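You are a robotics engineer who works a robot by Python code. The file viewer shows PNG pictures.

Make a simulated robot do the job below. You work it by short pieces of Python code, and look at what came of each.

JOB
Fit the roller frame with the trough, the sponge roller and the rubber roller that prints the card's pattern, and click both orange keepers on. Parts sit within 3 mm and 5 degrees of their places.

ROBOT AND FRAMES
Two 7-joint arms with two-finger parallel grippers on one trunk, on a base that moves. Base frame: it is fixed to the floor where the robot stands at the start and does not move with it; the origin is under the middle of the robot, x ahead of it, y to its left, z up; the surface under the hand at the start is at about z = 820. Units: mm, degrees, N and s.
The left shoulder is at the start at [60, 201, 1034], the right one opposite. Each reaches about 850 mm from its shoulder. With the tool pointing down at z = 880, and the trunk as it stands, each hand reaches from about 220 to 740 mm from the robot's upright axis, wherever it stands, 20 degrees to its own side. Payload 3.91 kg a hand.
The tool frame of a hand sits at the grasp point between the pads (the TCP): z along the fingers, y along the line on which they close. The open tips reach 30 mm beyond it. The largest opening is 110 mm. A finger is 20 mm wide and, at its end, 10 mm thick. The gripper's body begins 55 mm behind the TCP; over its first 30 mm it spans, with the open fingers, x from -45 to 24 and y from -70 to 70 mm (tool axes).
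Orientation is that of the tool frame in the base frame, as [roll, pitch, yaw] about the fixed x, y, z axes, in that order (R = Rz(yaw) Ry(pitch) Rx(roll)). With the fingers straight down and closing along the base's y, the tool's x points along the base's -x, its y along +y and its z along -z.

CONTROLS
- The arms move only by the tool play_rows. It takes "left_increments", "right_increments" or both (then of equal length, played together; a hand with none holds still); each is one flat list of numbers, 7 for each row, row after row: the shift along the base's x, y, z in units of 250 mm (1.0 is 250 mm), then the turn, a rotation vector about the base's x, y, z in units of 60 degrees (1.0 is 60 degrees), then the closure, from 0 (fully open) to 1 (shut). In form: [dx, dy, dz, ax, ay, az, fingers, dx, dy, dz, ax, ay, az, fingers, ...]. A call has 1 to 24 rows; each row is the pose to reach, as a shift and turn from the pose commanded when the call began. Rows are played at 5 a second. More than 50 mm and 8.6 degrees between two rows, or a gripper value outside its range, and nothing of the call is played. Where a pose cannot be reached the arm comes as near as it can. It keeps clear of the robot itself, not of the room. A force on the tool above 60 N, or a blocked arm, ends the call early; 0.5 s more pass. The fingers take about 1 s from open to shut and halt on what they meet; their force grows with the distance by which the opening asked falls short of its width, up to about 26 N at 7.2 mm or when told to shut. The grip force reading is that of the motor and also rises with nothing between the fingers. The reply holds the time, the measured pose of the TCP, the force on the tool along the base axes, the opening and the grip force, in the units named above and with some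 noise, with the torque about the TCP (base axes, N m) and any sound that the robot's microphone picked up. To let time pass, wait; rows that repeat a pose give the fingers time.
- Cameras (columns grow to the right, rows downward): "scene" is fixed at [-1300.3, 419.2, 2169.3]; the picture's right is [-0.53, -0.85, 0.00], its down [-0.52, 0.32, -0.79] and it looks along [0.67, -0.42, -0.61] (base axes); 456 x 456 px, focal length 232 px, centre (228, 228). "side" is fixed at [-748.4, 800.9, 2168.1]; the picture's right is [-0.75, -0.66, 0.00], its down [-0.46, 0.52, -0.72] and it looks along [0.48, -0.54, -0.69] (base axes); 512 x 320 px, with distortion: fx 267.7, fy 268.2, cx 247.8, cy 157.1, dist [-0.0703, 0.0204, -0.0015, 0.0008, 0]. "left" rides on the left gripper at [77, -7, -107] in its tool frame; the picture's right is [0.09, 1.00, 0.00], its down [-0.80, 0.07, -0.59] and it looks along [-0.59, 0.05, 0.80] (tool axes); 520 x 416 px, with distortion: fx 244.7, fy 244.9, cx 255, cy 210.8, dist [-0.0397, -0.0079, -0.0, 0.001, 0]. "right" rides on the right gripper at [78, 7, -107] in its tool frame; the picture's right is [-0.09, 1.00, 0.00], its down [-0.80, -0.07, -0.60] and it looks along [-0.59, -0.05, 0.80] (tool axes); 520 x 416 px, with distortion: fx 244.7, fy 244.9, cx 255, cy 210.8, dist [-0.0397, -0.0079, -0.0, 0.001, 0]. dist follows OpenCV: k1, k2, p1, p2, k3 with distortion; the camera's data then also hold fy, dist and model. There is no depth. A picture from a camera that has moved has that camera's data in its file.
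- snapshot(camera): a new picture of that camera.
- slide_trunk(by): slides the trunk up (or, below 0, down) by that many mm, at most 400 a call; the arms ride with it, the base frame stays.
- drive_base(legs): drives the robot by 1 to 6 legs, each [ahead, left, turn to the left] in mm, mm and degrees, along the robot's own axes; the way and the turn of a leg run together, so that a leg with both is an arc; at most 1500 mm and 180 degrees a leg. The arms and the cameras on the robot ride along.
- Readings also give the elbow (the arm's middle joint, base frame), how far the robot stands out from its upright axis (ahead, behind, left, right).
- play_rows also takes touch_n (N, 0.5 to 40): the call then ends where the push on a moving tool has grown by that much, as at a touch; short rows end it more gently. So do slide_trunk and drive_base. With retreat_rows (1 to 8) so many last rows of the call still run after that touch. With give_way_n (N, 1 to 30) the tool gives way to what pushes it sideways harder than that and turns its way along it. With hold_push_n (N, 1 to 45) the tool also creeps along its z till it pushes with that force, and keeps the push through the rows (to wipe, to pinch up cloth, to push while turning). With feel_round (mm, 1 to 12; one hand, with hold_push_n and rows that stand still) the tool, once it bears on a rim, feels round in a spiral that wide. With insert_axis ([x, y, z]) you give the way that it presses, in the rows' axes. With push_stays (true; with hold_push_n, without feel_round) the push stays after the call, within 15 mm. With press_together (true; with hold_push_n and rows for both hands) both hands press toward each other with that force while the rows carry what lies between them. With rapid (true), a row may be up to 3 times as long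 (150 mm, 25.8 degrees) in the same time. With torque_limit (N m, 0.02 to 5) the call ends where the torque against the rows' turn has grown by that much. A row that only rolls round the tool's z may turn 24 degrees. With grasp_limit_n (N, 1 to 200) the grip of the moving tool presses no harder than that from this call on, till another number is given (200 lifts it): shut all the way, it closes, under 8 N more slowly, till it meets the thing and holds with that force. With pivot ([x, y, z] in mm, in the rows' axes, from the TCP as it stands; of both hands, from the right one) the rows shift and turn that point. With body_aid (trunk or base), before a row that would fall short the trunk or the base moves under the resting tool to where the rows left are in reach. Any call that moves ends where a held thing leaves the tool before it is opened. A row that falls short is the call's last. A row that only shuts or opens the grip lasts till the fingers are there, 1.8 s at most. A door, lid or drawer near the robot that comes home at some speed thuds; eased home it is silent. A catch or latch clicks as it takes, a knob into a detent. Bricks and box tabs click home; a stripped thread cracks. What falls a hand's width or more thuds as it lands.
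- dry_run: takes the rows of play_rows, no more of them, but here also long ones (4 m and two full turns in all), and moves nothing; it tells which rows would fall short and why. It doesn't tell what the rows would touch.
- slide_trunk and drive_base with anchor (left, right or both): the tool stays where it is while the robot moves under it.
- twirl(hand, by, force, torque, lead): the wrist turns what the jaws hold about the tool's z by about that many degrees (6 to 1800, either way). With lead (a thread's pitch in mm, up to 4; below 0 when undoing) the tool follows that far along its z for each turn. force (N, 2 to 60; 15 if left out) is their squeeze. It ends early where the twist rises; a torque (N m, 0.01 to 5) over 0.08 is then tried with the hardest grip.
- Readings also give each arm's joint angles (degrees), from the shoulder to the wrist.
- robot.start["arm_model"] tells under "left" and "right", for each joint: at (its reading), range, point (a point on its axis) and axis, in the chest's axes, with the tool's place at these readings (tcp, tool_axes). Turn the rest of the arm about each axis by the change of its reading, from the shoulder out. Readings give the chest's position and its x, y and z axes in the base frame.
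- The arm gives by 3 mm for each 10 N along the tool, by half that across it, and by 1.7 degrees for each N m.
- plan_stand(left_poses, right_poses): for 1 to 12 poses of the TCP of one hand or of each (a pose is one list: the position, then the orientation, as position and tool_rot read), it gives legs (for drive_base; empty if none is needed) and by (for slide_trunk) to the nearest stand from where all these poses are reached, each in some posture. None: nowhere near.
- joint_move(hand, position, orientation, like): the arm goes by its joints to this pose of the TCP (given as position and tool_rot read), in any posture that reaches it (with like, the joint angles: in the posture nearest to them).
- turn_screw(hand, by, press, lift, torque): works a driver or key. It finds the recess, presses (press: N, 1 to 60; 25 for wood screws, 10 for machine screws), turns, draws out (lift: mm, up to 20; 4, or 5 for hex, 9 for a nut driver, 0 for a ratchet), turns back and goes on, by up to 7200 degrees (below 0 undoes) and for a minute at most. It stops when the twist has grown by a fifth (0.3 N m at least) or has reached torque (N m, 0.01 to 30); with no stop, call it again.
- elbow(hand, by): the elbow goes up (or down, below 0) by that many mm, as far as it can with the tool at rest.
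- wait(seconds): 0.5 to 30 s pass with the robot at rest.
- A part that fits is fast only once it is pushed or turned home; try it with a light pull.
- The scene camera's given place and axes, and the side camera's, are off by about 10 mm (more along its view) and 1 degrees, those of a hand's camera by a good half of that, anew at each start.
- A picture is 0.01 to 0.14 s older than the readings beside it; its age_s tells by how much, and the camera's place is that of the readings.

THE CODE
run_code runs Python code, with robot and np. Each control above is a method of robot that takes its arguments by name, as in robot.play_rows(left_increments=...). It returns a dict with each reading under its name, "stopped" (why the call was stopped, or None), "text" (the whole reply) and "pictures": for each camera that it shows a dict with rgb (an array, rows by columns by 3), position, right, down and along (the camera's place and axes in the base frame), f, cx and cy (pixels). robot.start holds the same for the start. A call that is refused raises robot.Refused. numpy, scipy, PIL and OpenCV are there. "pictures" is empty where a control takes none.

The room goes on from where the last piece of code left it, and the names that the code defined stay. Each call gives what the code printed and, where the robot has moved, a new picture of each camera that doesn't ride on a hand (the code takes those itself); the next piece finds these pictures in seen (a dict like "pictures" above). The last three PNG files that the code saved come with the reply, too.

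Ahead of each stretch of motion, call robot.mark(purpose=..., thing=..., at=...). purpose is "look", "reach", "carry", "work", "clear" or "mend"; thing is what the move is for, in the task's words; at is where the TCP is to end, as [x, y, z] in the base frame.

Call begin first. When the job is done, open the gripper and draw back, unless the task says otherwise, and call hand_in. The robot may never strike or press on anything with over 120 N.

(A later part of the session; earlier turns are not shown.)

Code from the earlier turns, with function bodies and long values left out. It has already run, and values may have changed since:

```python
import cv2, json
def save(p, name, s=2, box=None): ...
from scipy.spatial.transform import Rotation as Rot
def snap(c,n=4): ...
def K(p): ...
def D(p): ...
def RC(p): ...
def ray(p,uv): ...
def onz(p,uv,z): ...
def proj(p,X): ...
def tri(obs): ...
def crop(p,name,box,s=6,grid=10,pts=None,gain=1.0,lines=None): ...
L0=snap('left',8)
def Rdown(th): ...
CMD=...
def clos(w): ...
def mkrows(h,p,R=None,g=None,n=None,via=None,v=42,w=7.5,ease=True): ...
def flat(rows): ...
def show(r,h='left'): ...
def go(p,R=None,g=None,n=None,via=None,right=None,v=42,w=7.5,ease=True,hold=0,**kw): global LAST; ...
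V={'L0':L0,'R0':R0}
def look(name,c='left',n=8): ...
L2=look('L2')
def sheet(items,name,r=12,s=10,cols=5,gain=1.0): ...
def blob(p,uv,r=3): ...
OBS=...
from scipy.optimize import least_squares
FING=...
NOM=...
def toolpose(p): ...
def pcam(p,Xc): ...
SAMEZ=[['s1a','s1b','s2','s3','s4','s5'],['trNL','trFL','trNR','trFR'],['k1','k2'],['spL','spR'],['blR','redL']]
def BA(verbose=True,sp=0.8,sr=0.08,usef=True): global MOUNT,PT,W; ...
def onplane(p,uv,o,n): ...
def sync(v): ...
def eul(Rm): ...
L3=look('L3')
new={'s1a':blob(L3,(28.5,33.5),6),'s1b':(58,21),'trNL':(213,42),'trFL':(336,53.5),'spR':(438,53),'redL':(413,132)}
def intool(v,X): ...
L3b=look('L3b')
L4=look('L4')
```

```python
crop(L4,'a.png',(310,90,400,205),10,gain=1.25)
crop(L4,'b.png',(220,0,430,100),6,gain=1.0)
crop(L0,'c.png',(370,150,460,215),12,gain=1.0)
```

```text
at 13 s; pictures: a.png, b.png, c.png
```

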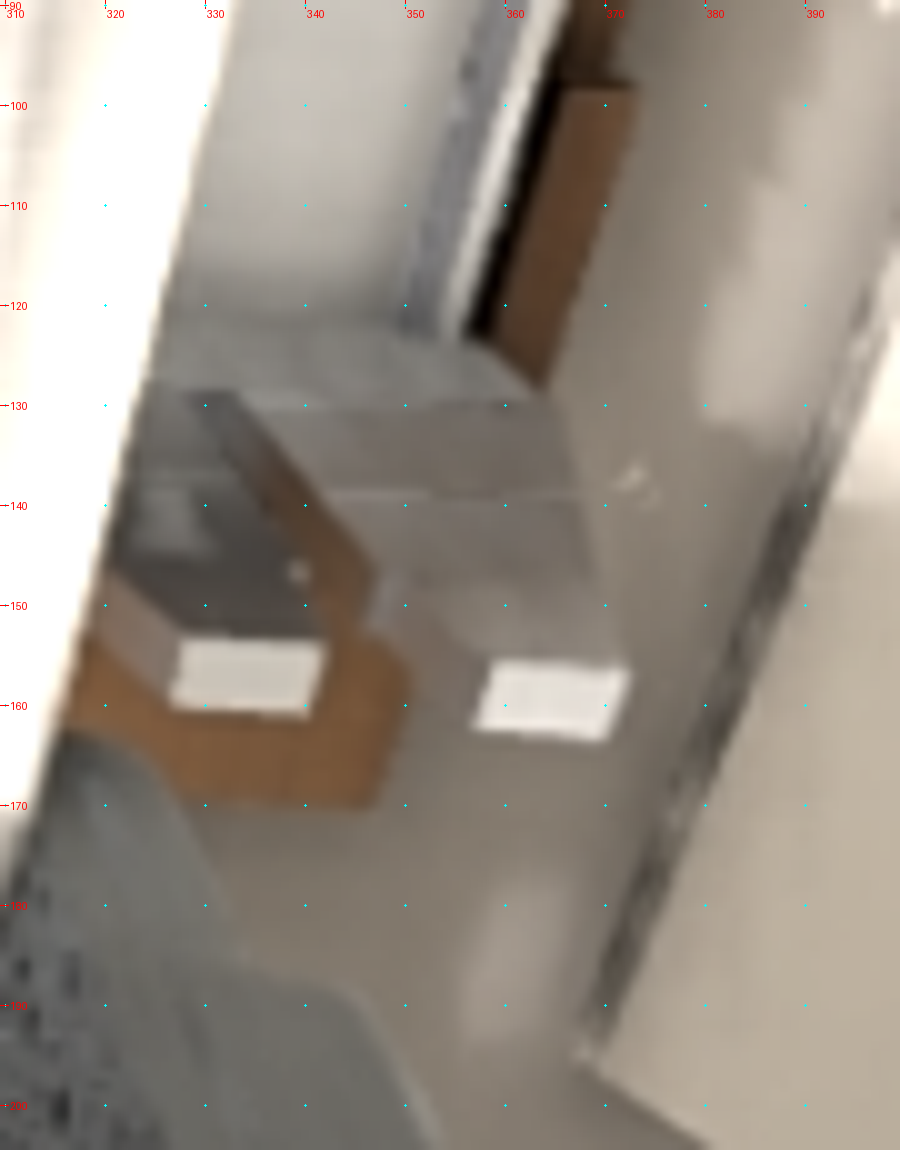

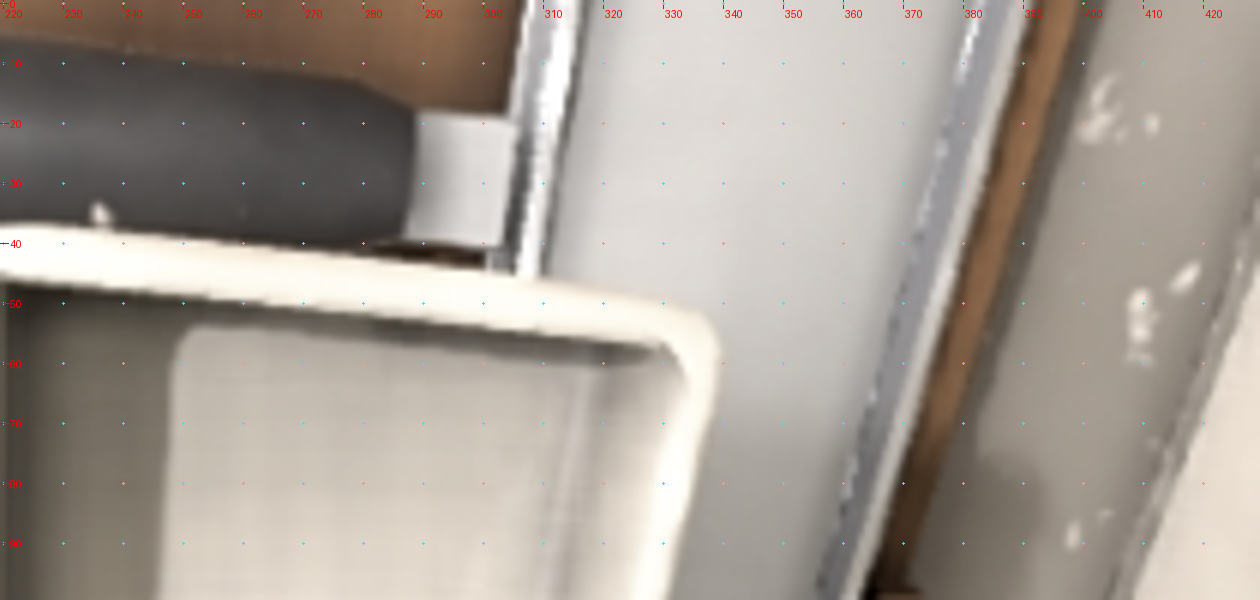

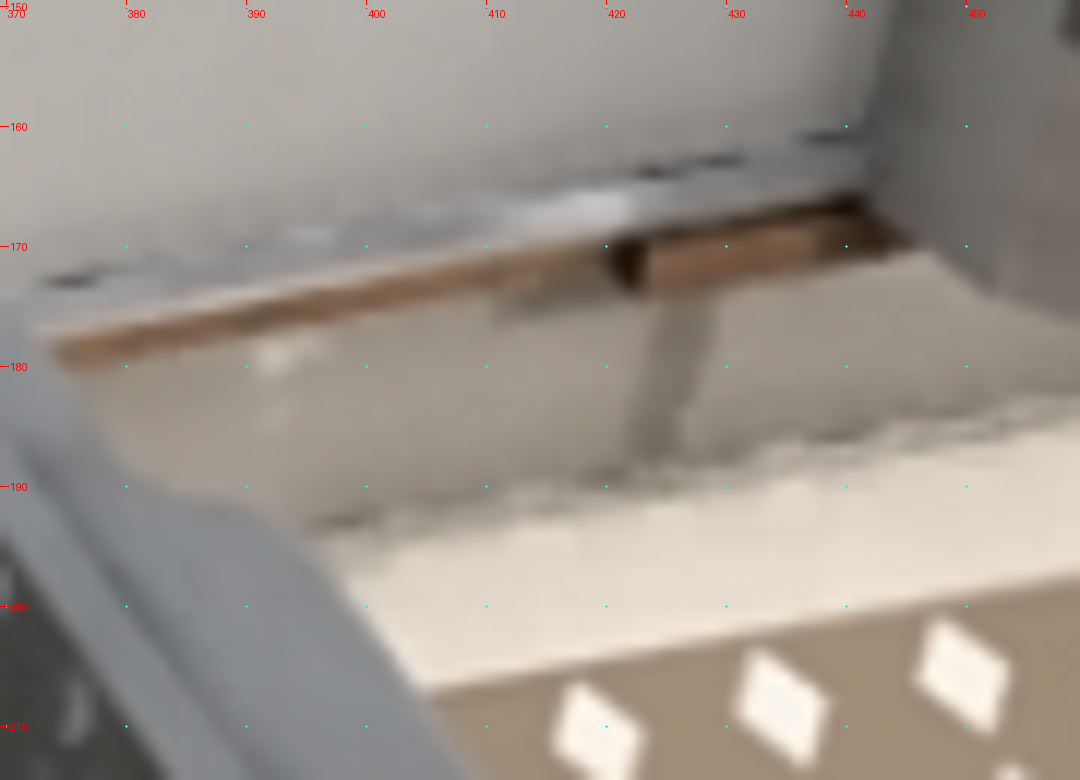

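```python
def toolpose_cam(p):
    t,M=NOM[p['cam']]; Rt=Rot.from_matrix(RC(p).T@M).as_matrix(); return np.array(p['position'])-Rt@t,Rt
def toolpose(p):
    a,Ra=toolpose_cam(p); Rb=Rot.from_euler('xyz',p['rot'],degrees=True).as_matrix()
    return (a+p['tcp'])/2,Rot.from_matrix(np.array([Ra,Rb])).mean().as_matrix()
FP=dict(X=358,Y=581,psi=17.3,Li=85,T=6,zt=950,g=7,o=18,zs=882,hs=3.5,zp=931,sh=39,zl=858,lm=33)
def fw(q,u,a,z):
    c,s=np.cos(np.radians(q['psi'])),np.sin(np.radians(q['psi'])); return np.array([q['X']+c*u-s*a,q['Y']+s*u+c*a,z])
def wf(X,q=None):
    q=q or FP; c,s=np.cos(np.radians(q['psi'])),np.sin(np.radians(q['psi'])); d=np.array(X)[:2]-[q['X'],q['Y']]; return np.array([c*d[0]+s*d[1],-s*d[0]+c*d[1],X[2]])
FO=[('L4','-o,-Li,zt',(327.7,153)),('L4','-g,-Li,zt',(342.2,153.8)),('L4','-g,-Li-T,zt',(340.3,161.3)),('L4','-o,-Li-T,zt',(326.3,160.2)),
('L4','g,-Li,zt',(358.8,155.2)),('L4','o,-Li,zt',(372.7,156.3)),('L4','o,-Li-T,zt',(370,163.6)),('L4','g,-Li-T,zt',(356.6,162.5)),
('L4','-hs,-Li,zs',(327.3,128.3)),('L4','hs,-Li,zs',(333,128.6)),('L4','sh,-Li,zs',(364.5,129.8)),('L4','hs,-Li,zp',(347.3,146.5)),
('L0','-o,Li,zt',(498.5,159.5)),('L0','-g,Li,zt',(495.7,168)),('L0','g,Li,zt',(492.5,178.7)),('L0','o,Li,zt',(490,186.2)),('L0','-o,Li+T,zt',(503.3,158.7)),('L0','-g,Li+T,zt',(500.8,167.2)),('L0','o,Li+T,zt',(494.3,185.5)),
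('L0','-hs,Li,zs',(459,148.6)),('L0','hs,Li,zs',(457.7,152.5)),('L0','-sh,Li,zs',(464.5,123)),('L0','sh,Li,zs',(452.7,174)),('L0','hs,Li,zp',(482,169)),('L0','-hs,-Li-T,zs',(339,172))]
FL=[('L4','-lm',(314,0)),('L4','-lm',(307.2,44)),('L0','-lm',(342,143.5)),('L0','-lm',(451,122.2)),('L4','lm',(390,0)),('L4','lm',(354.8,122)),('L0','lm',(375,176.7)),('L0','lm',(420,168))]
OBS['hspot']={'L0':blob(L0,(396.7,86.7)),'L4':(236.2,35.5)}
OBS['s6']={'L0':(392.2,179.3),'L4':(402.3,19.7)}; SAMEZ[0].append('s6')
OBS['jigFR']['L4']=(347,170.6); OBS['card']['L4']=(367.5,195.7)
def BA(verbose=True,sp=0.6,sr=0.07,views=None):
    global W,PT,MOUNT,FP
    vs=[v for v in V]; ks=list(OBS); fk=list(FP); nf=len(fk)
    X0=np.array([PT[k] if k in PT else tri([(V[v],np.array(uv)) for v,uv in OBS[k].items()])[0] for k in ks])
    TP={v:toolpose(V[v]) for v in vs}; o=15+6*len(vs)
    code=[compile(e,'','eval') for v,e,uv in FO]
    def unpack(x):
        m={c:(NOM[c][0]+x[6*i:6*i+3],Rot.from_rotvec(x[6*i+3:6*i+6],degrees=True).as_matrix()@NOM[c][1]) for i,c in enumerate(('left','right'))}
        w={}; d=x[15:o].reshape(-1,6); RR=Rot.from_rotvec(d[:,3:],degrees=True).as_matrix()
        for i,v in enumerate(vs):
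            pt,Rt=TP[v]; pt=pt+d[i,:3]; Rt=RR[i]@Rt
            t,M=m[V[v]['cam']]; w[v]=(pt+Rt@t,M@Rt.T,pt,Rt)
        return m,w,x[o+nf:].reshape(-1,3),dict(zip(fk,x[o:o+nf]))
    idx={v:[i for i,k in enumerate(ks) if v in OBS[k]] for v in vs}; UV={v:np.array([OBS[ks[i]][v] for i in idx[v]]) for v in vs}
    def res(x,det=False):
        m,w,X,q=unpack(x); r=[]; dd={}
        for v in vs:
            if idx[v]:
                e=pcam(V[v],(X[idx[v]]-w[v][0])@w[v][1].T)-UV[v]; dd[v]=e; r+=list(e.ravel()/(0.4 if v[0]=='L' else 0.6))
        ef=[pcam(V[v],m['left'][1]@(np.array([sx*(10+x[12]),sy*(V[v]['w']/2+x[13]),30+x[14]])-m['left'][0]))-uv for v,sy,sx,uv in FING]
        eo=[pcam(V[v],w[v][1]@(fw(q,*eval(c,{},q))-w[v][0]))-uv for (v,e,uv),c in zip(FO,code)]
        el=[]
        for (v,e,uv),n in zip(FL,FLn):
            d=w[v][1].T@n; el.append(wf(w[v][0]+d*(q['zl']-w[v][0][2])/d[2],q)[0]-eval(e,{},q))
        if det: return dd,np.array(ef),np.array(eo),np.array(el)
        r+=list(np.ravel(ef)/0.5)+list(np.ravel(eo)/0.4)+list(np.array(el)/0.7)
        r+=[x[12]/2,x[13]/0.5,x[14]/0.7]
        r+=list(x[:12]/np.tile([4,4,4,.5,.5,.5],2)); r+=list(x[15:o]/np.tile([sp]*3+[sr]*3,len(vs)))
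        for G in SAMEZ:
            z=np.array([X[ks.index(k),2] for k in G if k in ks]); r+=list((z-z.mean())/0.3)
        return np.array(r)
    FLn=[np.r_[cv2.undistortPoints(np.array([[uv]],float),K(V[v]),D(V[v]))[0,0],1] for v,e,uv in FL]
    x0=np.r_[np.zeros(o),[FP[k] for k in fk],X0.ravel()]; x0[:3]=[-5.8,-1.4,-.6]
    s=least_squares(res,x0,loss='soft_l1',f_scale=2.0,x_scale='jac',ftol=1e-6); m,w,X,FP=unpack(s.x); sd=np.sqrt(np.diag(np.linalg.inv(s.jac.T@s.jac)))
    MOUNT=m; PT=dict(zip(ks,X)); W={}
    for v in vs:
        q=dict(V[v]); q['position']=w[v][0]; q['right'],q['down'],q['along']=w[v][1]; q['pt']=w[v][2]; q['Rt']=w[v][3]; W[v]=q
    dd,ef,eo,el=res(s.x,True)
    print('cost',round(s.cost,1),'mountL',s.x[:6],'sd',sd[:6],'fing',s.x[12:15],'ferr',np.abs(ef).max().round(2))
    print('frame',' '.join('%s=%.2f(%.2f)'%(k,FP[k],sd[o+i]) for i,k in enumerate(fk)))
    print('frame outl',[(f[0],f[1],e.round(1).tolist()) for f,e in zip(FO,eo) if np.abs(e).max()>0.8],'lips',el)
    for i,v in enumerate(vs):
        if views is None or v in views: print(v,s.x[15+6*i:21+6*i],'tool',w[v][2],eul(w[v][3]),'frame',wf(w[v][2]),[(ks[j],e.round(1).tolist()) for j,e in zip(idx[v],dd.get(v,[])) if np.abs(e).max()>1])
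    if verbose:
        for i,k in enumerate(ks): print(k,X[i],sd[o+nf+3*i:][:3])
BA()
```

```text
cost 63.9 mountL [-5.51 -1.59 -0.43 -0.06  0.17 -0.15] sd [0.69 0.37 1.18 0.13 0.11 0.08] fing [-0.42  0.28 -0.18] ferr 0.54
frame X=360.18(0.78) Y=588.70(0.95) psi=17.72(0.17) Li=83.45(0.59) T=6.41(0.20) zt=946.40(1.48) g=7.18(0.16) o=19.09(0.18) zs=876.96(1.67) hs=3.15(0.21) zp=927.37(1.62) sh=38.77(0.55) zl=851.49(1.82) lm=34.62(0.32)
frame outl [('L4', 'sh,-Li,zs', [0.8, 1.4]), ('L0', '-sh,Li,zs', [0.0, 1.6])] lips [ 0.25  0.38 -0.38  0.16  0.85  0.5  -0.19 -0.67]
L0 [-0.35  0.49 -0.   -0.01  0.01 -0.03] tool [ 298.03  371.93 1098.63] [-0.09  0.06 -0.03] frame [-125.18 -187.57 1098.63] []
R0 [-0.13  0.27 -0.11  0.01  0.01  0.02] tool [ 373.74   54.34 1176.48] [0.04 0.05 0.03] frame [-149.73 -513.13 1176.48] [('trNL', [0.1, 1.6]), ('spL', [0.1, -1.3]), ('blR', [1.3, 0.4])]
L1 [-0.13 -0.18 -0.38  0.01  0.02 -0.  ] tool [ 353.61  253.88 1019.12] [ -0.02  -0.22 -34.96] frame [-108.17 -316.94 1019.12] []
R1 [ 0.24 -0.21 -0.03 -0.02 -0.02 -0.03] tool [ 348.88 -231.58 1177.29] [-0.02  0.04 -0.04] frame [-260.44 -777.92 1177.29] []
L2 [ 0.13  0.06  0.16 -0.01  0.04  0.08] tool [442.47  55.7  975.09] [  0.05  -0.07 -76.65] frame [ -83.85 -532.75  975.09] []
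L3 [-0.13 -0.06 -0.11  0.01 -0.03 -0.03] tool [452.44  50.12 870.81] [  0.03  -0.1  -77.71] frame [ -76.05 -541.11  870.81] []
L4 [ 0.38 -0.35  0.5  -0.03 -0.03  0.  ] tool [ 310.63  490.32 1029.71] [ -0.16   0.05 -72.89] frame [ -77.14  -78.63 1029.71] []
s1a [304.6   86.24 817.36] [0.56 0.61 1.46]
s1b [324.13  96.98 817.34] [0.55 0.64 1.48]
s2 [305.12 316.42 817.34] [0.6  0.58 1.49]
s3 [407.8  348.84 817.37] [0.72 0.65 1.49]
s4 [318.5  341.85 817.37] [0.62 0.61 1.49]
s5 [302.86 152.28 817.33] [0.59 0.7  1.49]
trNL [411.87 110.12 851.48] [0.48 0.6  1.62]
trFL [465.06 122.12 851.67] [0.59 0.62 1.63]
trNR [444.92 -48.45 851.57] [0.71 1.14 1.65]
trFR [499.88 -37.07 851.6 ] [0.79 1.13 1.65]
k1 [349.08 228.72 839.56] [0.62 0.62 1.82]
k2 [404.61 279.56 839.59] [0.78 0.6  1.83]
spL [450.43 323.88 850.61] [1.02 0.64 1.83]
spR [509.51 137.67 850.7 ] [0.87 0.66 1.83]
blR [609.46 169.13 854.03] [1.48 0.88 1.95]
redL [519.05 103.13 853.99] [0.99 0.69 1.92]
matNL [270.75 284.75 823.05] [0.6  0.63 3.29]
jigFR [452.43 461.28 838.25] [0.85 0.79 1.62]
card [517.67 432.64 823.08] [1.12 0.83 1.82]
hspot [264.71 548.89 864.16] [0.72 0.79 1.82]
s6 [419.49 629.82 817.31] [0.96 0.97 1.49]
at 13 s; pictures: none, as the robot has not moved
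```

```python
sync('L4')
r=go(fw(FP,0,13,1010),Rdown(-72.3),via=[fw(FP,-10,0,1030)])
L5=look('L5'); save(L5,'a.png'); crop(L5,'b.png',(190,0,370,80),7)
```

```text
sync shift [ 0.63  0.32 -0.29]
t 14.5 stopped None | pos [356.5, 601.2, 1010.4] rot [179.9, 0.3, 107.6] F [-0.1, 0.7, -0.5] T [0.01, -0.01, -0.03] w 58.2 gf 15.9 j [36.2, 20.8, -15.5, 71.2, -7.3, 73.2, -121.3]
   left joints allow a turn about the tool's z of [50.0, -330.0]
L5 [ 325.2  673.6 1116. ] [0. 0. 0.]
at 14 s; pictures: scene, side, a.png, b.png
```

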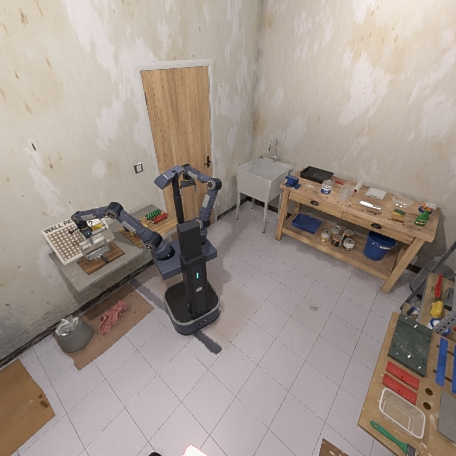

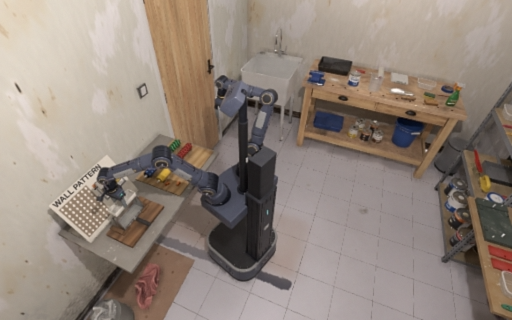

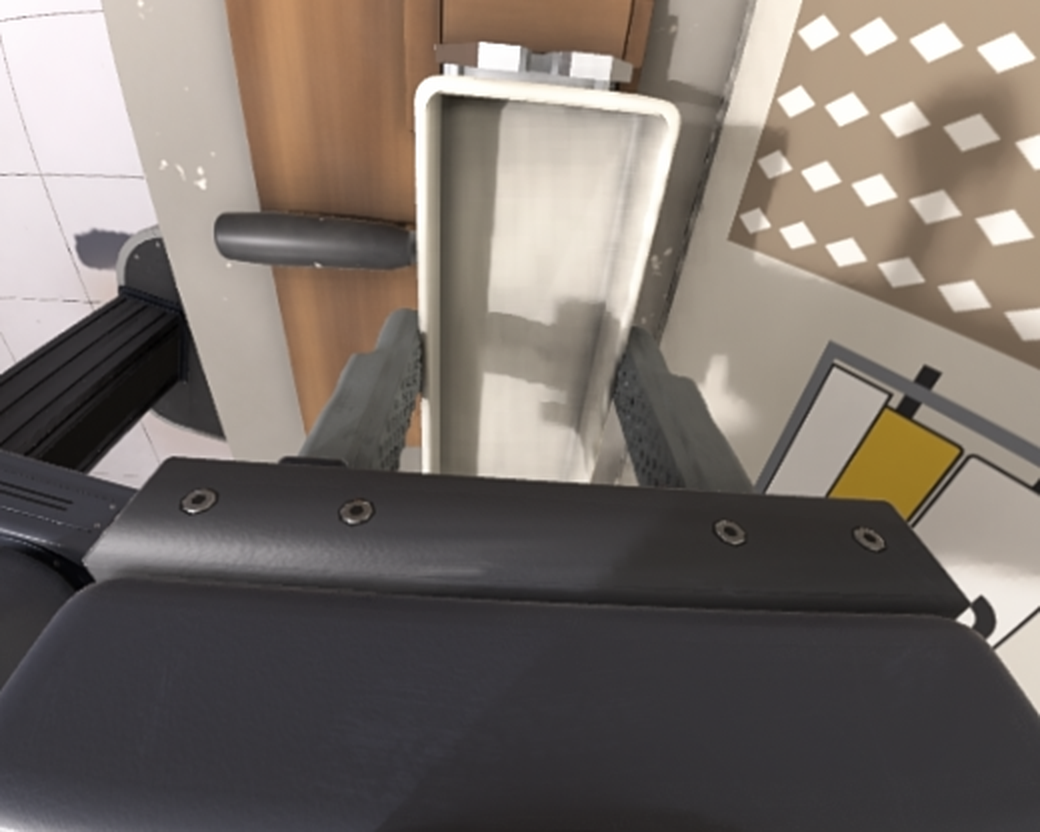

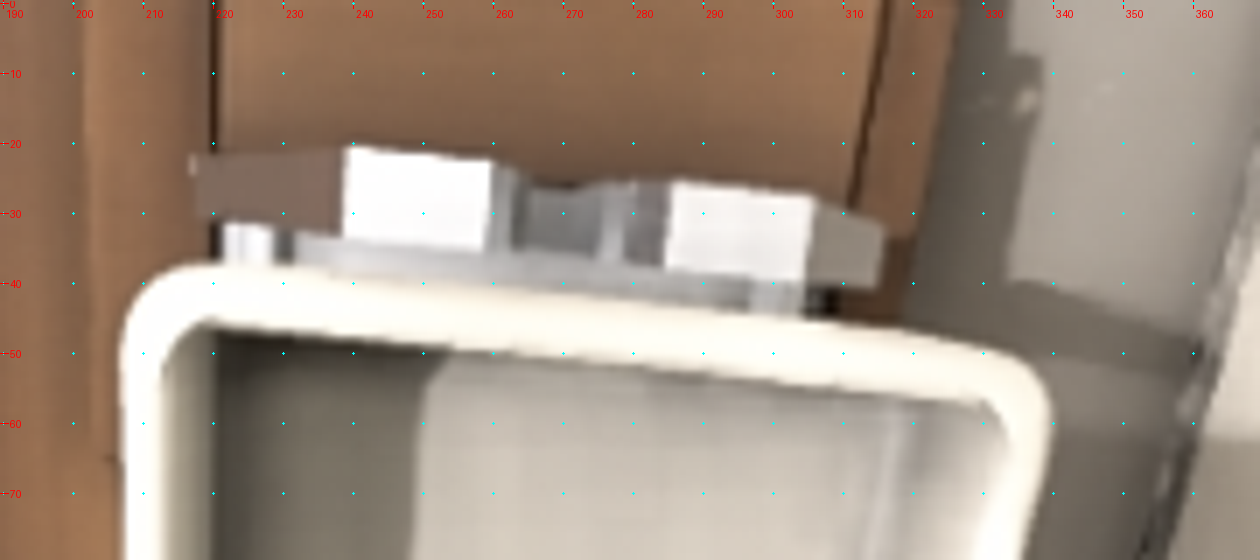

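```python
FO+=[('L5','-o,Li+T,zt',(238.7,20.2)),('L5','-g,Li+T,zt',(259.9,22.4)),('L5','-g,Li,zt',(259,35.6)),('L5','-o,Li,zt',(238.2,33.4)),
('L5','g,Li+T,zt',(285.5,25.1)),('L5','o,Li+T,zt',(306,27.5)),('L5','o,Li,zt',(304.3,39.9)),('L5','g,Li,zt',(284.3,38.0))]
OBS['hspot']['L5']=blob(L5,(159,132.5),2); OBS['s6']['L5']=(327.5,133.5)
OBS['cardpat']={'L4':(458,31.7),'L5':(363.5,119.5)}
OBS['d1']={'L4':blob(L4,(475.5,18),11),'L5':blob(L5,(377,110.5),8)}
OBS['d2']={'L4':blob(L4,(503,21.5),11),'L5':blob(L5,(399,117.5),9)}
sheet([(k+v,V[v],uv) for k in ['hspot','s6','cardpat','d1','d2'] for v,uv in OBS[k].items()],'a.png')
BA(False)
def edgepts(p,a,b,n=12,r=3,sign=0,chan=None):
    g=(p['rgb'].mean(2) if chan is None else p['rgb']@np.array(chan)).astype(np.float32); a=np.array(a,float);b=np.array(b,float); t=(b-a)/np.linalg.norm(b-a); nn=np.array([-t[1],t[0]]); out=[]
    from scipy.ndimage import map_coordinates as mc
    s=np.arange(-r,r+.01,.1)
    for f in np.linspace(0,1,n):
        c=a+f*(b-a); pr=np.mean([mc(g,((c+k*t)[None]+s[:,None]*nn)[:,::-1].T,order=3) for k in(-1,0,1)],0); d=np.gradient(pr)
        d=np.abs(d) if sign==0 else d*sign
        i=np.argmax(d); w=np.clip(d-0.5*d[i],0,None)*(np.abs(s-s[i])<1.5); out.append(c+nn*(w@s)/w.sum())
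    return np.array(out)
def cam_tool(p):
    q=dict(p); q['position']=MOUNT['left'][0]; q['right'],q['down'],q['along']=MOUNT['left'][1]; return q
zr=PT['trNL'][2]
for lab,v,a,b in [('far end','L2',(236,213),(274,216.3)),('near end','L2',(250,46.5),(300,52.5)),('left','L2',(240,60),(230,205)),('right','L2',(311.5,66),(281,208)),('near end','L3',(225,37.5),(320,47.5)),('left','L3',(207,55),(209,150)),('right','L3',(339.5,66),(319,155))]:
    E=edgepts(V[v],a,b,8,2); X=np.array([intool('L3',onz(W[v],e,zr)) for e in E]); print(lab,v,X[:,0] if 'end' in lab else X[:,1])
zt_=W['L3']['pt'][2]-zr
for lab,a,b in [('near end',(225,37.5),(320,47.5)),('left',(207,55),(209,150)),('right',(339,66),(319,155))]:
    E=edgepts(L5,a,b,8,2); X=np.array([onz(cam_tool(L5),e,zt_) for e in E]); print(lab,X[:,0] if 'end' in lab else X[:,1])
```

```text
cost 257.2 mountL [-5.42 -1.57 -0.51 -0.04  0.18 -0.15] sd [0.68 0.34 1.16 0.12 0.1  0.08] fing [-0.41  0.32 -0.17] ferr 0.53
frame X=360.70(0.56) Y=589.32(0.60) psi=17.69(0.13) Li=83.98(0.33) T=6.32(0.12) zt=945.72(1.33) g=7.28(0.10) o=19.20(0.12) zs=875.98(1.44) hs=3.17(0.21) zp=926.56(1.46) sh=38.95(0.54) zl=850.56(1.59) lm=34.74(0.29)
frame outl [('L4', 'sh,-Li,zs', [0.8, 1.4]), ('L0', '-sh,Li,zs', [0.1, 1.6])] lips [ 0.21  0.35 -0.32  0.14  0.79  0.47 -0.16 -0.67]
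L0 [-0.36  0.42  0.13  0.01 -0.01 -0.03] tool [ 298.02  371.86 1098.76] [-0.08  0.05 -0.03] frame [-125.8  -188.13 1098.76] []
R0 [-0.12  0.25 -0.11  0.01  0.01  0.02] tool [ 373.76   54.32 1176.48] [0.04 0.05 0.03] frame [-150.14 -513.66 1176.48] [('trNL', [0.1, 1.6]), ('spL', [0.1, -1.3]), ('blR', [1.3, 0.4])]
L1 [-0.06 -0.2  -0.3   0.02  0.02 -0.01] tool [ 353.68  253.85 1019.2 ] [ -0.01  -0.23 -34.96] frame [-108.63 -317.46 1019.2 ] []
R1 [ 0.22 -0.19 -0.03 -0.02 -0.02 -0.03] tool [ 348.86 -231.56 1177.3 ] [-0.02  0.04 -0.04] frame [-260.73 -778.46 1177.3 ] []
L2 [ 0.13  0.05  0.21 -0.01  0.04  0.07] tool [442.46  55.69 975.13] [  0.05  -0.07 -76.65] frame [ -84.27 -533.23  975.13] []
L3 [-0.16 -0.1  -0.03  0.01 -0.03 -0.03] tool [452.41  50.08 870.9 ] [  0.03  -0.1  -77.71] frame [ -76.49 -541.6   870.9 ] []
L4 [ 0.59 -0.03  0.47 -0.03 -0.05 -0.02] tool [ 310.83  490.64 1029.68] [ -0.14   0.04 -72.91] frame [ -77.5   -78.86 1029.68] [('s6', [0.7, 1.0])]
L5 [-0.19 -0.18 -0.32  0.01  0.04  0.02] tool [ 355.85  601.41 1009.55] [  0.09  -0.25 -72.37] frame [  -0.95   13.   1009.55] [('s6', [-9.4, -27.1])]
far end L2 [-96.69 -96.32 -96.83 -96.5  -96.57 -96.59 -96.68 -96.77]
near end L2 [70.36 70.38 70.18 70.31 70.31 70.32 70.06 70.36]
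left L2 [-29.12 -29.27 -29.41 -29.45 -29.44 -29.93 -29.87 -29.96]
right L2 [29.94 29.78 30.   29.78 29.5  29.35 29.23 28.84]
near end L3 [69.76 69.81 69.7  69.74 69.63 69.67 69.6  69.6 ]
left L3 [-29.54 -29.66 -29.49 -29.54 -29.59 -29.67 -29.72 -29.65]
right L3 [30.3  30.16 30.11 30.16 30.   30.03 30.1  30.19]
near end [69.37 69.11 69.08 69.42 69.51 69.44 69.54 69.42]
left [-29.51 -29.26 -29.42 -29.46 -29.52 -29.57 -29.48 -29.57]
right [30.1  29.99 29.98 29.91 29.95 29.92 30.   30.11]
at 14 s; pictures: a.png
```

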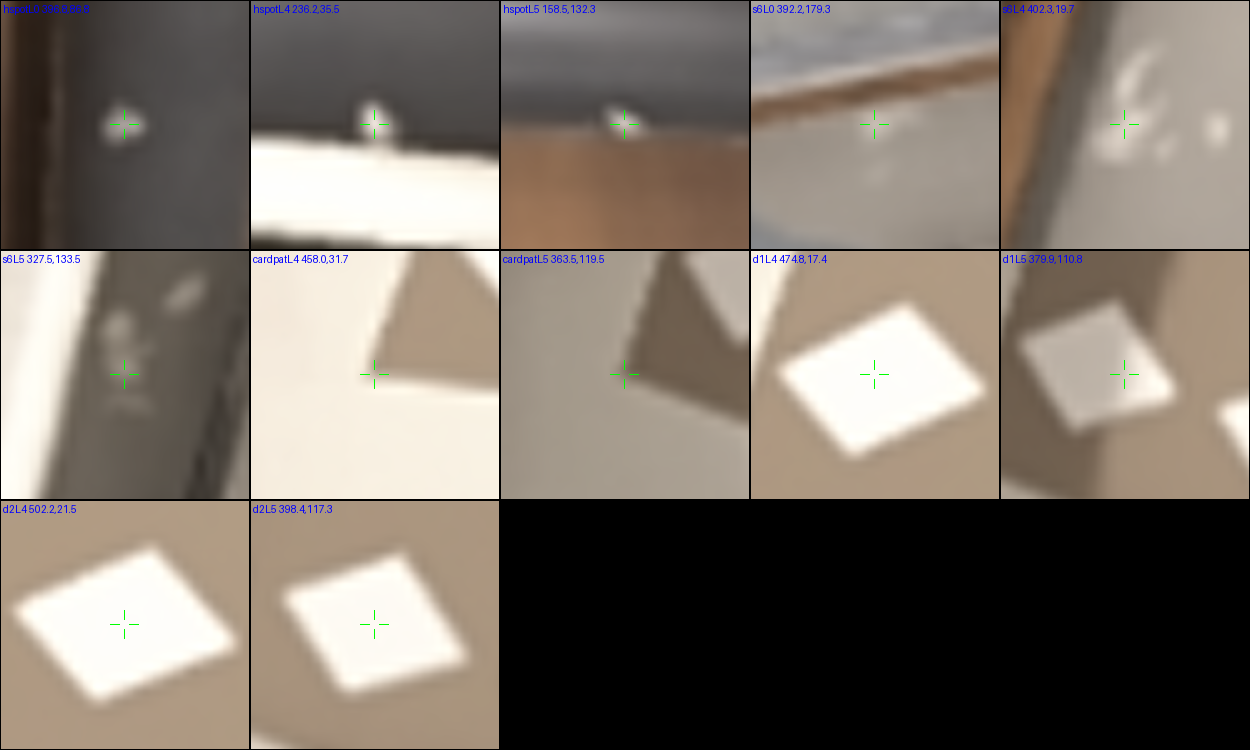

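```python
del OBS['s6']['L5']; OBS['s7']={'L4':(417,45.5),'L5':(333.6,125.3)}; SAMEZ[0].append('s7'); OBS['d1']={'L4':(475.5,18),'L5':(377.1,110)}
OBS['cardpat']={'L4':(457.4,32.2),'L5':(363.3,119.7)}
BA(False,views=['L4','L5'])
w=W['L5']
for lab,q in [('near',(69.4,0.3,47)),('far',(-96.8,-0.2,47))]: print(lab,wf(w['pt']+w['Rt']@np.array(q)))
print('nadir px',proj(w,w['position']-[0,0,200]))
for uv in [(221.5,34),(228,34),(231,35),(296.5,42),(304,42)]: print(uv,wf(onz(w,uv,851)))
```

```text
cost 67.4 mountL [-5.31 -1.74 -0.55 -0.01  0.13 -0.17] sd [0.67 0.34 1.16 0.12 0.1  0.07] fing [-0.4   0.35 -0.17] ferr 0.52
frame X=360.69(0.55) Y=589.38(0.60) psi=17.61(0.13) Li=83.88(0.28) T=6.33(0.12) zt=945.75(1.31) g=7.30(0.10) o=19.24(0.12) zs=876.08(1.41) hs=3.15(0.21) zp=926.62(1.44) sh=38.90(0.53) zl=850.55(1.55) lm=34.77(0.28)
frame outl [('L4', 'sh,-Li,zs', [0.8, 1.5]), ('L0', '-sh,Li,zs', [0.1, 1.7])] lips [ 0.01  0.24 -0.13  0.14  0.52  0.47 -0.07 -0.67]
L4 [ 0.46  0.02  0.35 -0.03 -0.02  0.02] tool [ 310.7   490.68 1029.57] [ -0.17   0.05 -72.88] frame [ -77.5   -78.95 1029.57] []
L5 [-0.15 -0.21  0.26 -0.01 -0.03  0.  ] tool [ 355.89  601.39 1010.14] [  0.16  -0.29 -72.39] frame [  -0.94   12.89 1010.14] []
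near [ -0.51  82.06 962.79]
far [ -1.02 -84.14 963.62]
nadir px [[254.49  32.43]]
(221.5, 34) [-39.37  81.63 851.  ]
(228, 34) [-33.55  82.06 851.  ]
(231, 35) [-30.84  81.5  851.  ]
(296.5, 42) [ 28.76  81.12 851.  ]
(304, 42) [ 35.57  81.76 851.  ]
at 14 s; pictures: none, as the robot has not moved
```

```python
sync('L5')
r=go(fw(FP,-0.2,13.95,997),n=2)
L6=look('L6'); crop(L6,'b.png',(200,0,340,70),9)
def refine(p,pts,win=3):
    g=p['rgb'].mean(2).astype(np.float32); c=np.array(pts,np.float32).reshape(-1,1,2).copy()
    return cv2.cornerSubPix(g,c,(win,win),(-1,-1),(3,50,0.001))[:,0]
def quad(p,c,r=2,chan=None):
    c=np.array(c,float)
    for it in range(2):
        Ls=[]
        for i in range(4):
            a,b=c[i],c[(i+1)%4]; E=edgepts(p,a+.25*(b-a),a+.75*(b-a),7,r,chan=chan); m=E.mean(0); t=np.linalg.svd(E-m)[2][0] if np.linalg.norm(b-a)>15 else (b-a)/np.linalg.norm(b-a); Ls.append((m,t))
        c=np.array([Ls[i-1][0]+Ls[i-1][1]*np.linalg.solve(np.c_[Ls[i-1][1],-Ls[i][1]],Ls[i][0]-Ls[i-1][0])[0] for i in range(4)])
    return c
def pred(v):
    pt,Rt=toolpose(V[v]); t,M=MOUNT['left']; q=dict(V[v]); q['position']=pt+Rt@t; q['right'],q['down'],q['along']=M@Rt.T; q['pt']=pt;q['Rt']=Rt; return q
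def addprongs(v,side,which=(0,1)):
    A,B=('Li','Li+T') if side>0 else ('-Li','-Li-T'); out=[]
    for j,(u1,u2) in enumerate([('-o','-g'),('g','o')]):
        if j not in which: continue
        ex_=['%s,%s,zt'%(u1,A),'%s,%s,zt'%(u2,A),'%s,%s,zt'%(u2,B),'%s,%s,zt'%(u1,B)]
        c=quad(V[v],proj(pred(v),[fw(FP,*eval(e,{},FP)) for e in ex_]),r=3); out+=[(v,e,tuple(q)) for e,q in zip(ex_,c)]
    return out
n6=addprongs('L6',1); crop(L6,'b.png',(200,0,340,70),9,pts=[x[2] for x in n6])
```

```text
sync shift [-0.33  0.3   0.14]
t 15.4 stopped None | pos [356.5, 602.8, 998.2] rot [179.9, 0.4, 107.6] F [0.2, 0.0, -0.3] T [0.0, -0.01, -0.02] w 58.2 gf 15.7 j [36.7, 21.8, -15.4, 71.9, -7.0, 71.5, -121.5]
   left joints allow a turn about the tool's z of [60.0, -330.0]
L6 [ 325.9  673.4 1103.6] [0. 0. 0.]
at 15 s; pictures: scene, side, b.png
```

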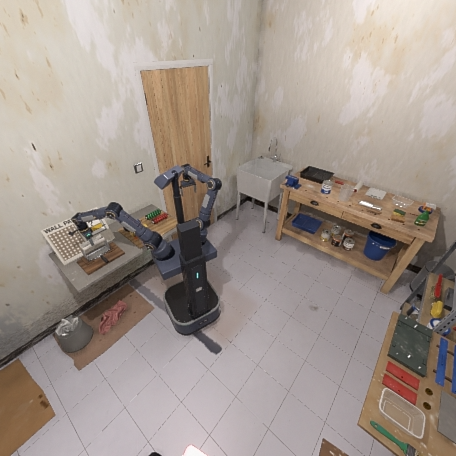

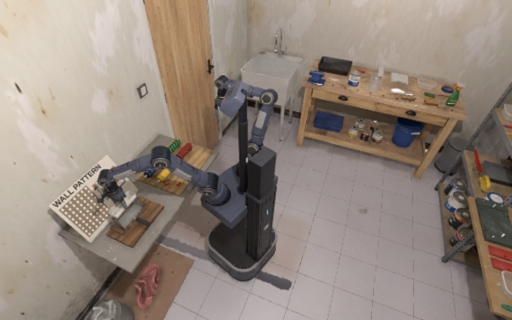

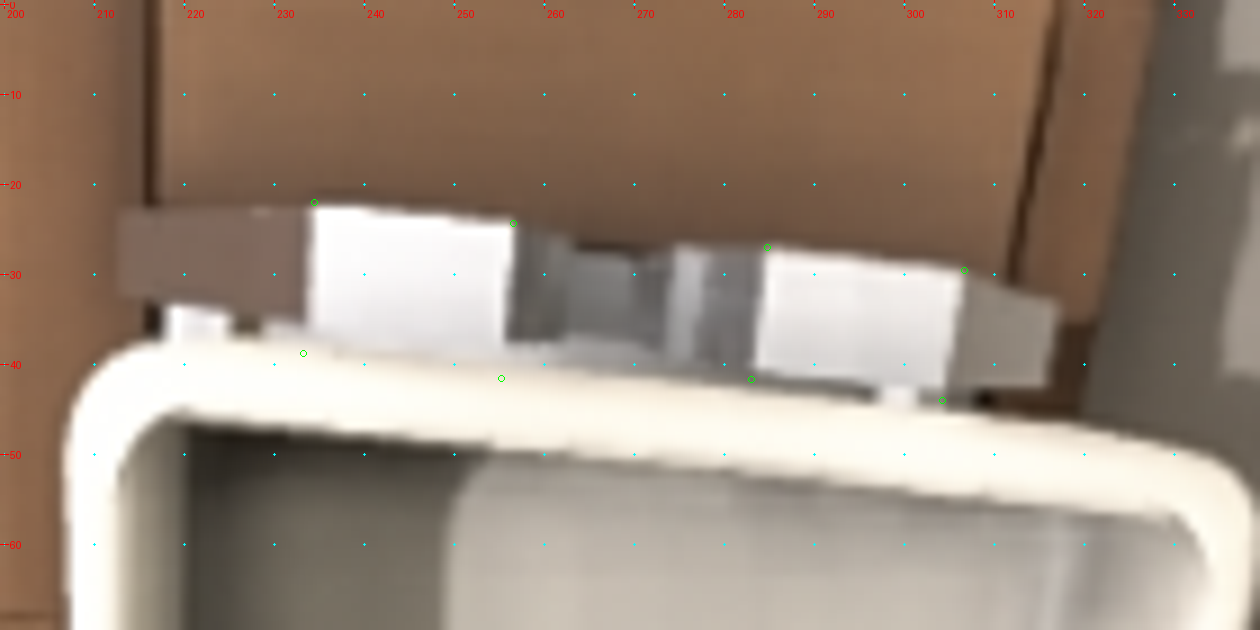

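```python
FO+=[x for x in n6 if '+T' in x[1]]
robot.mark(purpose='carry',thing='trough',at=[float(x) for x in fw(FP,-0.2,13.95,889)])
r=go(fw(FP,-0.2,13.95,885),n=20,ease=False,touch_n=3)
L7=look('L7'); save(L7,'a.png'); crop(L7,'b.png',(170,0,380,90),6); print(wf(toolpose(L7)[0]))
```

```text
t: 20.5
left_position: [357.1, 603.1, 890.1]
left_tool_rot: [180.0, 0.3, 107.7]
left_contact_force: [-1.4, 0.6, 0.2]
left_torque: [0.04, 0.09, 0.04]
left_gripper_width: 58.2
left_gripper_force: 15.3
left_joint angles: [40.6, 30.1, -14.7, 78.9, -5.5, 55.9, -122.4]
left_elbow: [187.8, 406.4, 1269.6]
right_position: [347.7, -231.1, 1177.4]
right_tool_rot: [-179.9, 0.0, -180.0]
right_contact_force: [0.1, 0.4, -0.5]
right_torque: [0.0, 0.03, 0.02]
right_gripper_width: 110.4
right_gripper_force: 0.1
right_joint angles: [-23.6, -1.7, -5.8, 91.6, -19.3, 96.2, 16.7]
right_elbow: [51.9, -320.7, 1349.9]
left joints allow a turn about the tool's z of: [60.0, -330.0]
trunk travel left (down, up): [-478.0, 112.0]
robot x, y, heading: [-2.6, 2.1, 0.0]
stands out: [418.0, 287.0, 702.0, 391.0]
chest position: [0.4, 1.1, 1032.8]
chest axes: [[1.0, 0.0, -0.0012], [0.0, 1.0, -0.0007], [0.0012, 0.0007, 1.0]]
stopped in row 20 (left hand): the force on the tool changed by as much as was asked; the commanded pose now lies on the row's line, as far along as the tool got
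t 20.5 stopped stopped in row 20 (left hand): the force on the tool changed by as much as was asked; the commanded pose now lies on the row's line, as far along as the tool got | pos [357.1, 603.1, 890.1] rot [180.0, 0.3, 107.7] F [-1.4, 0.6, 0.2] T [0.04, 0.09, 0.04] w 58.2 gf 15.3 j [40.6, 30.1, -14.7, 78.9, -5.5, 55.9, -122.4]
   left joints allow a turn about the tool's z of [60.0, -330.0]
   stopped in row 20 (left hand) the force on the tool changed by as much as was asked; the commanded pose now lies on the row's line, as far along as the tool got
L7 [326.2 675.  993.8] [0. 0. 0.]
[  0.5   14.44 888.58]
at 20 s; pictures: scene, side, a.png, b.png
```

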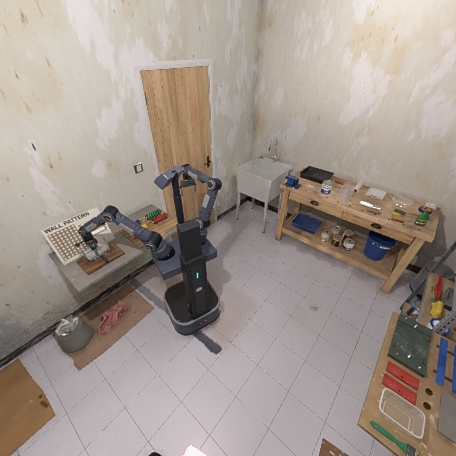

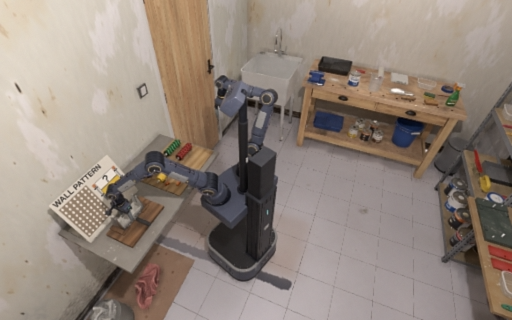

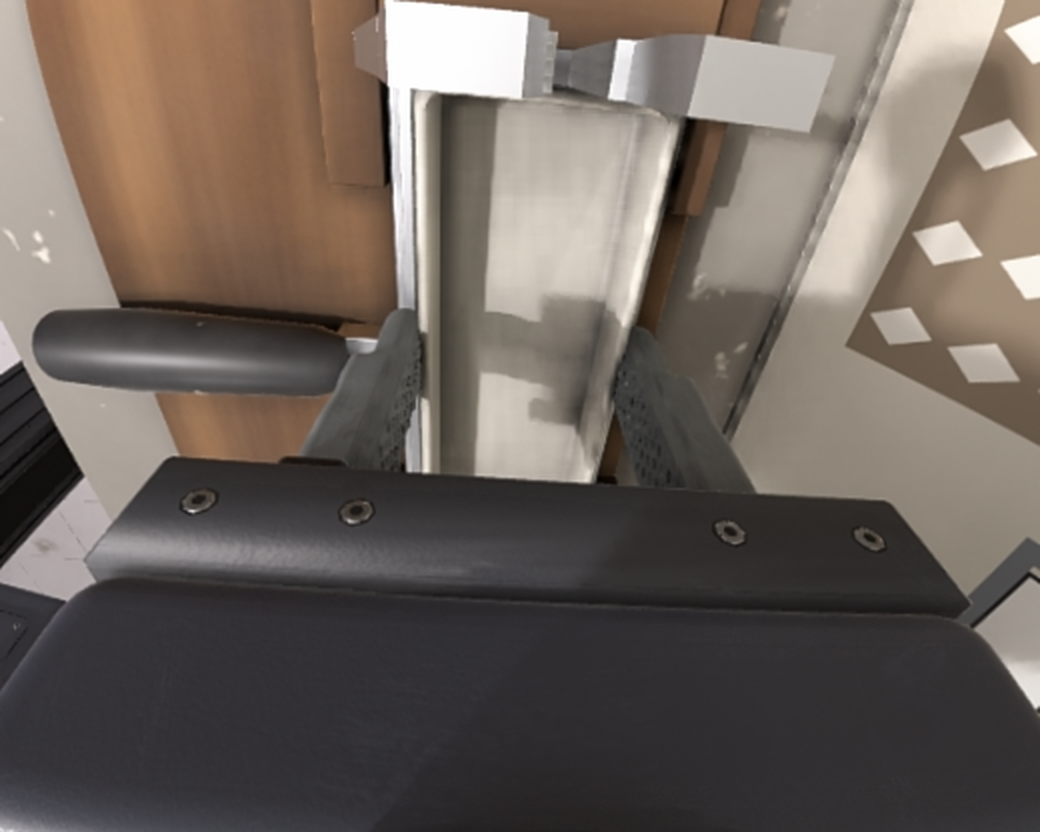

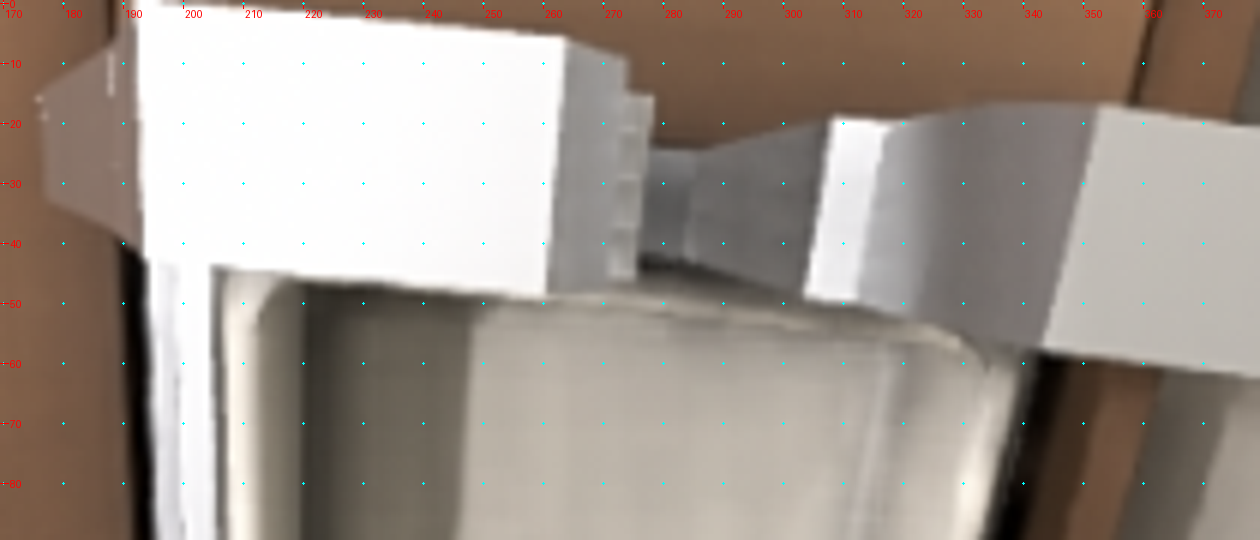

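```python
c1=quad(L7,[(193.5,43),(260.4,48.7),(264,5.7),(192.3,0)]); c2=quad(L7,[(343.5,57.3),(404,66),(417.5,27.5),(352.7,17)])
print(c1,c2)
FO+=[('L7','-o,Li,zt',(193.5,43)),('L7','-g,Li,zt',tuple(c1[1])),('L7','-g,Li+T,zt',(264,5.7))]+[('L7',e,tuple(q)) for e,q in zip(['g,Li,zt','o,Li,zt','o,Li+T,zt','g,Li+T,zt'],c2)]
OBS['cardpat']['L7']=(422.5,172.5); OBS['d1']['L7']=blob(L7,(450,162.5),16); OBS['d2']['L7']=blob(L7,(491,181.5),19); OBS['s7']['L7']=blob(L7,(368,172),4)
sheet([(k,L7,OBS[k]['L7']) for k in ['cardpat','d1','d2','s7']],'a.png',r=18,s=7,cols=4)
BA(True,views=['L4','L5','L6','L7'])
w=W['L7']
for lab,uv in [('step in F',(303.5,49.3)),('step out F',(312.5,50)),('step in N',(275.5,46)),('neck N',(270.5,46.5))]: print(lab,wf(onz(w,uv,FP['zp'])))
for lab,uv in [('slot bottom F',(283.5,42.5))]: print(lab,wf(onz(w,uv,FP['zs'])))
crop(L2,'b.png',(325,0,520,80),6); crop(L3,'c.png',(410,0,490,70),10)
```

```text
[[193.14  42.69]
 [260.38  49.71]
 [263.77   6.  ]
 [192.09  -3.03]] [[343.1   58.18]
 [404.32  65.29]
 [417.55  27.03]
 [353.07  16.72]]
cost 78.0 mountL [-5.3  -1.75 -0.66 -0.03  0.13 -0.15] sd [0.65 0.33 1.15 0.11 0.09 0.07] fing [-0.4   0.38 -0.17] ferr 0.52
frame X=360.63(0.43) Y=589.35(0.54) psi=17.66(0.11) Li=83.98(0.22) T=6.22(0.06) zt=945.43(1.23) g=7.47(0.05) o=19.22(0.10) zs=875.67(1.31) hs=3.17(0.21) zp=926.24(1.36) sh=38.95(0.52) zl=850.13(1.44) lm=34.80(0.27)
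frame outl [('L4', 'sh,-Li,zs', [0.8, 1.5]), ('L0', '-sh,Li,zs', [0.1, 1.6])] lips [ 0.02  0.23 -0.16  0.18  0.58  0.47 -0.11 -0.68]
L4 [ 0.36 -0.05  0.28 -0.04 -0.02  0.03] tool [ 310.61  490.61 1029.49] [ -0.17   0.04 -72.87] frame [ -77.62  -78.91 1029.49] []
L5 [-0.21 -0.27  0.18  0.02 -0.03  0.05] tool [ 355.83  601.32 1010.05] [  0.16  -0.26 -72.34] frame [  -0.93   12.87 1010.05] []
L6 [ 0.48  0.79 -0.    0.01 -0.01 -0.01] tool [356.91 603.05 997.6 ] [  0.15  -0.34 -72.41] frame [  0.61  14.18 997.6 ] []
L7 [-0.29 -0.41  0.47 -0.01 -0.01 -0.05] tool [356.51 602.89 889.05] [  0.05  -0.25 -72.37] frame [  0.18  14.15 889.05] []
s1a [304.63  86.28 817.55] [0.54 0.6  1.35]
s1b [324.14  97.03 817.53] [0.53 0.62 1.37]
s2 [305.09 316.35 817.53] [0.52 0.55 1.38]
s3 [407.76 348.8  817.56] [0.62 0.6  1.38]
s4 [318.47 341.78 817.56] [0.52 0.57 1.38]
s5 [302.88 152.28 817.52] [0.57 0.69 1.38]
trNL [411.82 110.2  851.72] [0.47 0.58 1.53]
trFL [464.98 122.21 851.91] [0.56 0.58 1.55]
trNR [444.91 -48.34 851.8 ] [0.7  1.1  1.56]
trFR [499.88 -36.97 851.83] [0.77 1.08 1.56]
k1 [349.04 228.7  839.8 ] [0.59 0.61 1.77]
k2 [404.54 279.52 839.83] [0.73 0.57 1.77]
spL [450.36 323.85 850.83] [0.97 0.6  1.79]
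spR [509.46 137.79 850.92] [0.85 0.62 1.79]
blR [609.46 169.29 854.24] [1.46 0.82 1.92]
redL [519.03 103.24 854.2 ] [0.98 0.65 1.89]
matNL [270.74 284.69 823.34] [0.53 0.62 3.27]
jigFR [452.62 461.54 837.99] [0.73 0.66 1.54]
card [517.97 432.86 822.85] [1.   0.71 1.73]
hspot [264.66 549.17 863.47] [0.49 0.56 1.36]
s6 [419.37 630.14 817.48] [0.7  0.71 1.38]
cardpat [466.51 640.59 844.04] [0.89 0.65 1.59]
d1 [468.12 655.67 855.06] [0.91 0.65 1.55]
d2 [480.71 659.85 875.6 ] [0.94 0.66 1.49]
s7 [450.23 617.74 817.54] [0.67 0.65 1.36]
step in F [  3.41  83.98 926.24]
step out F [  5.62  84.05 926.24]
step in N [ -3.47  84.06 926.24]
neck N [ -4.66  83.85 926.24]
slot bottom F [  3.38  83.96 875.67]
at 20 s; pictures: a.png, b.png, c.png
```

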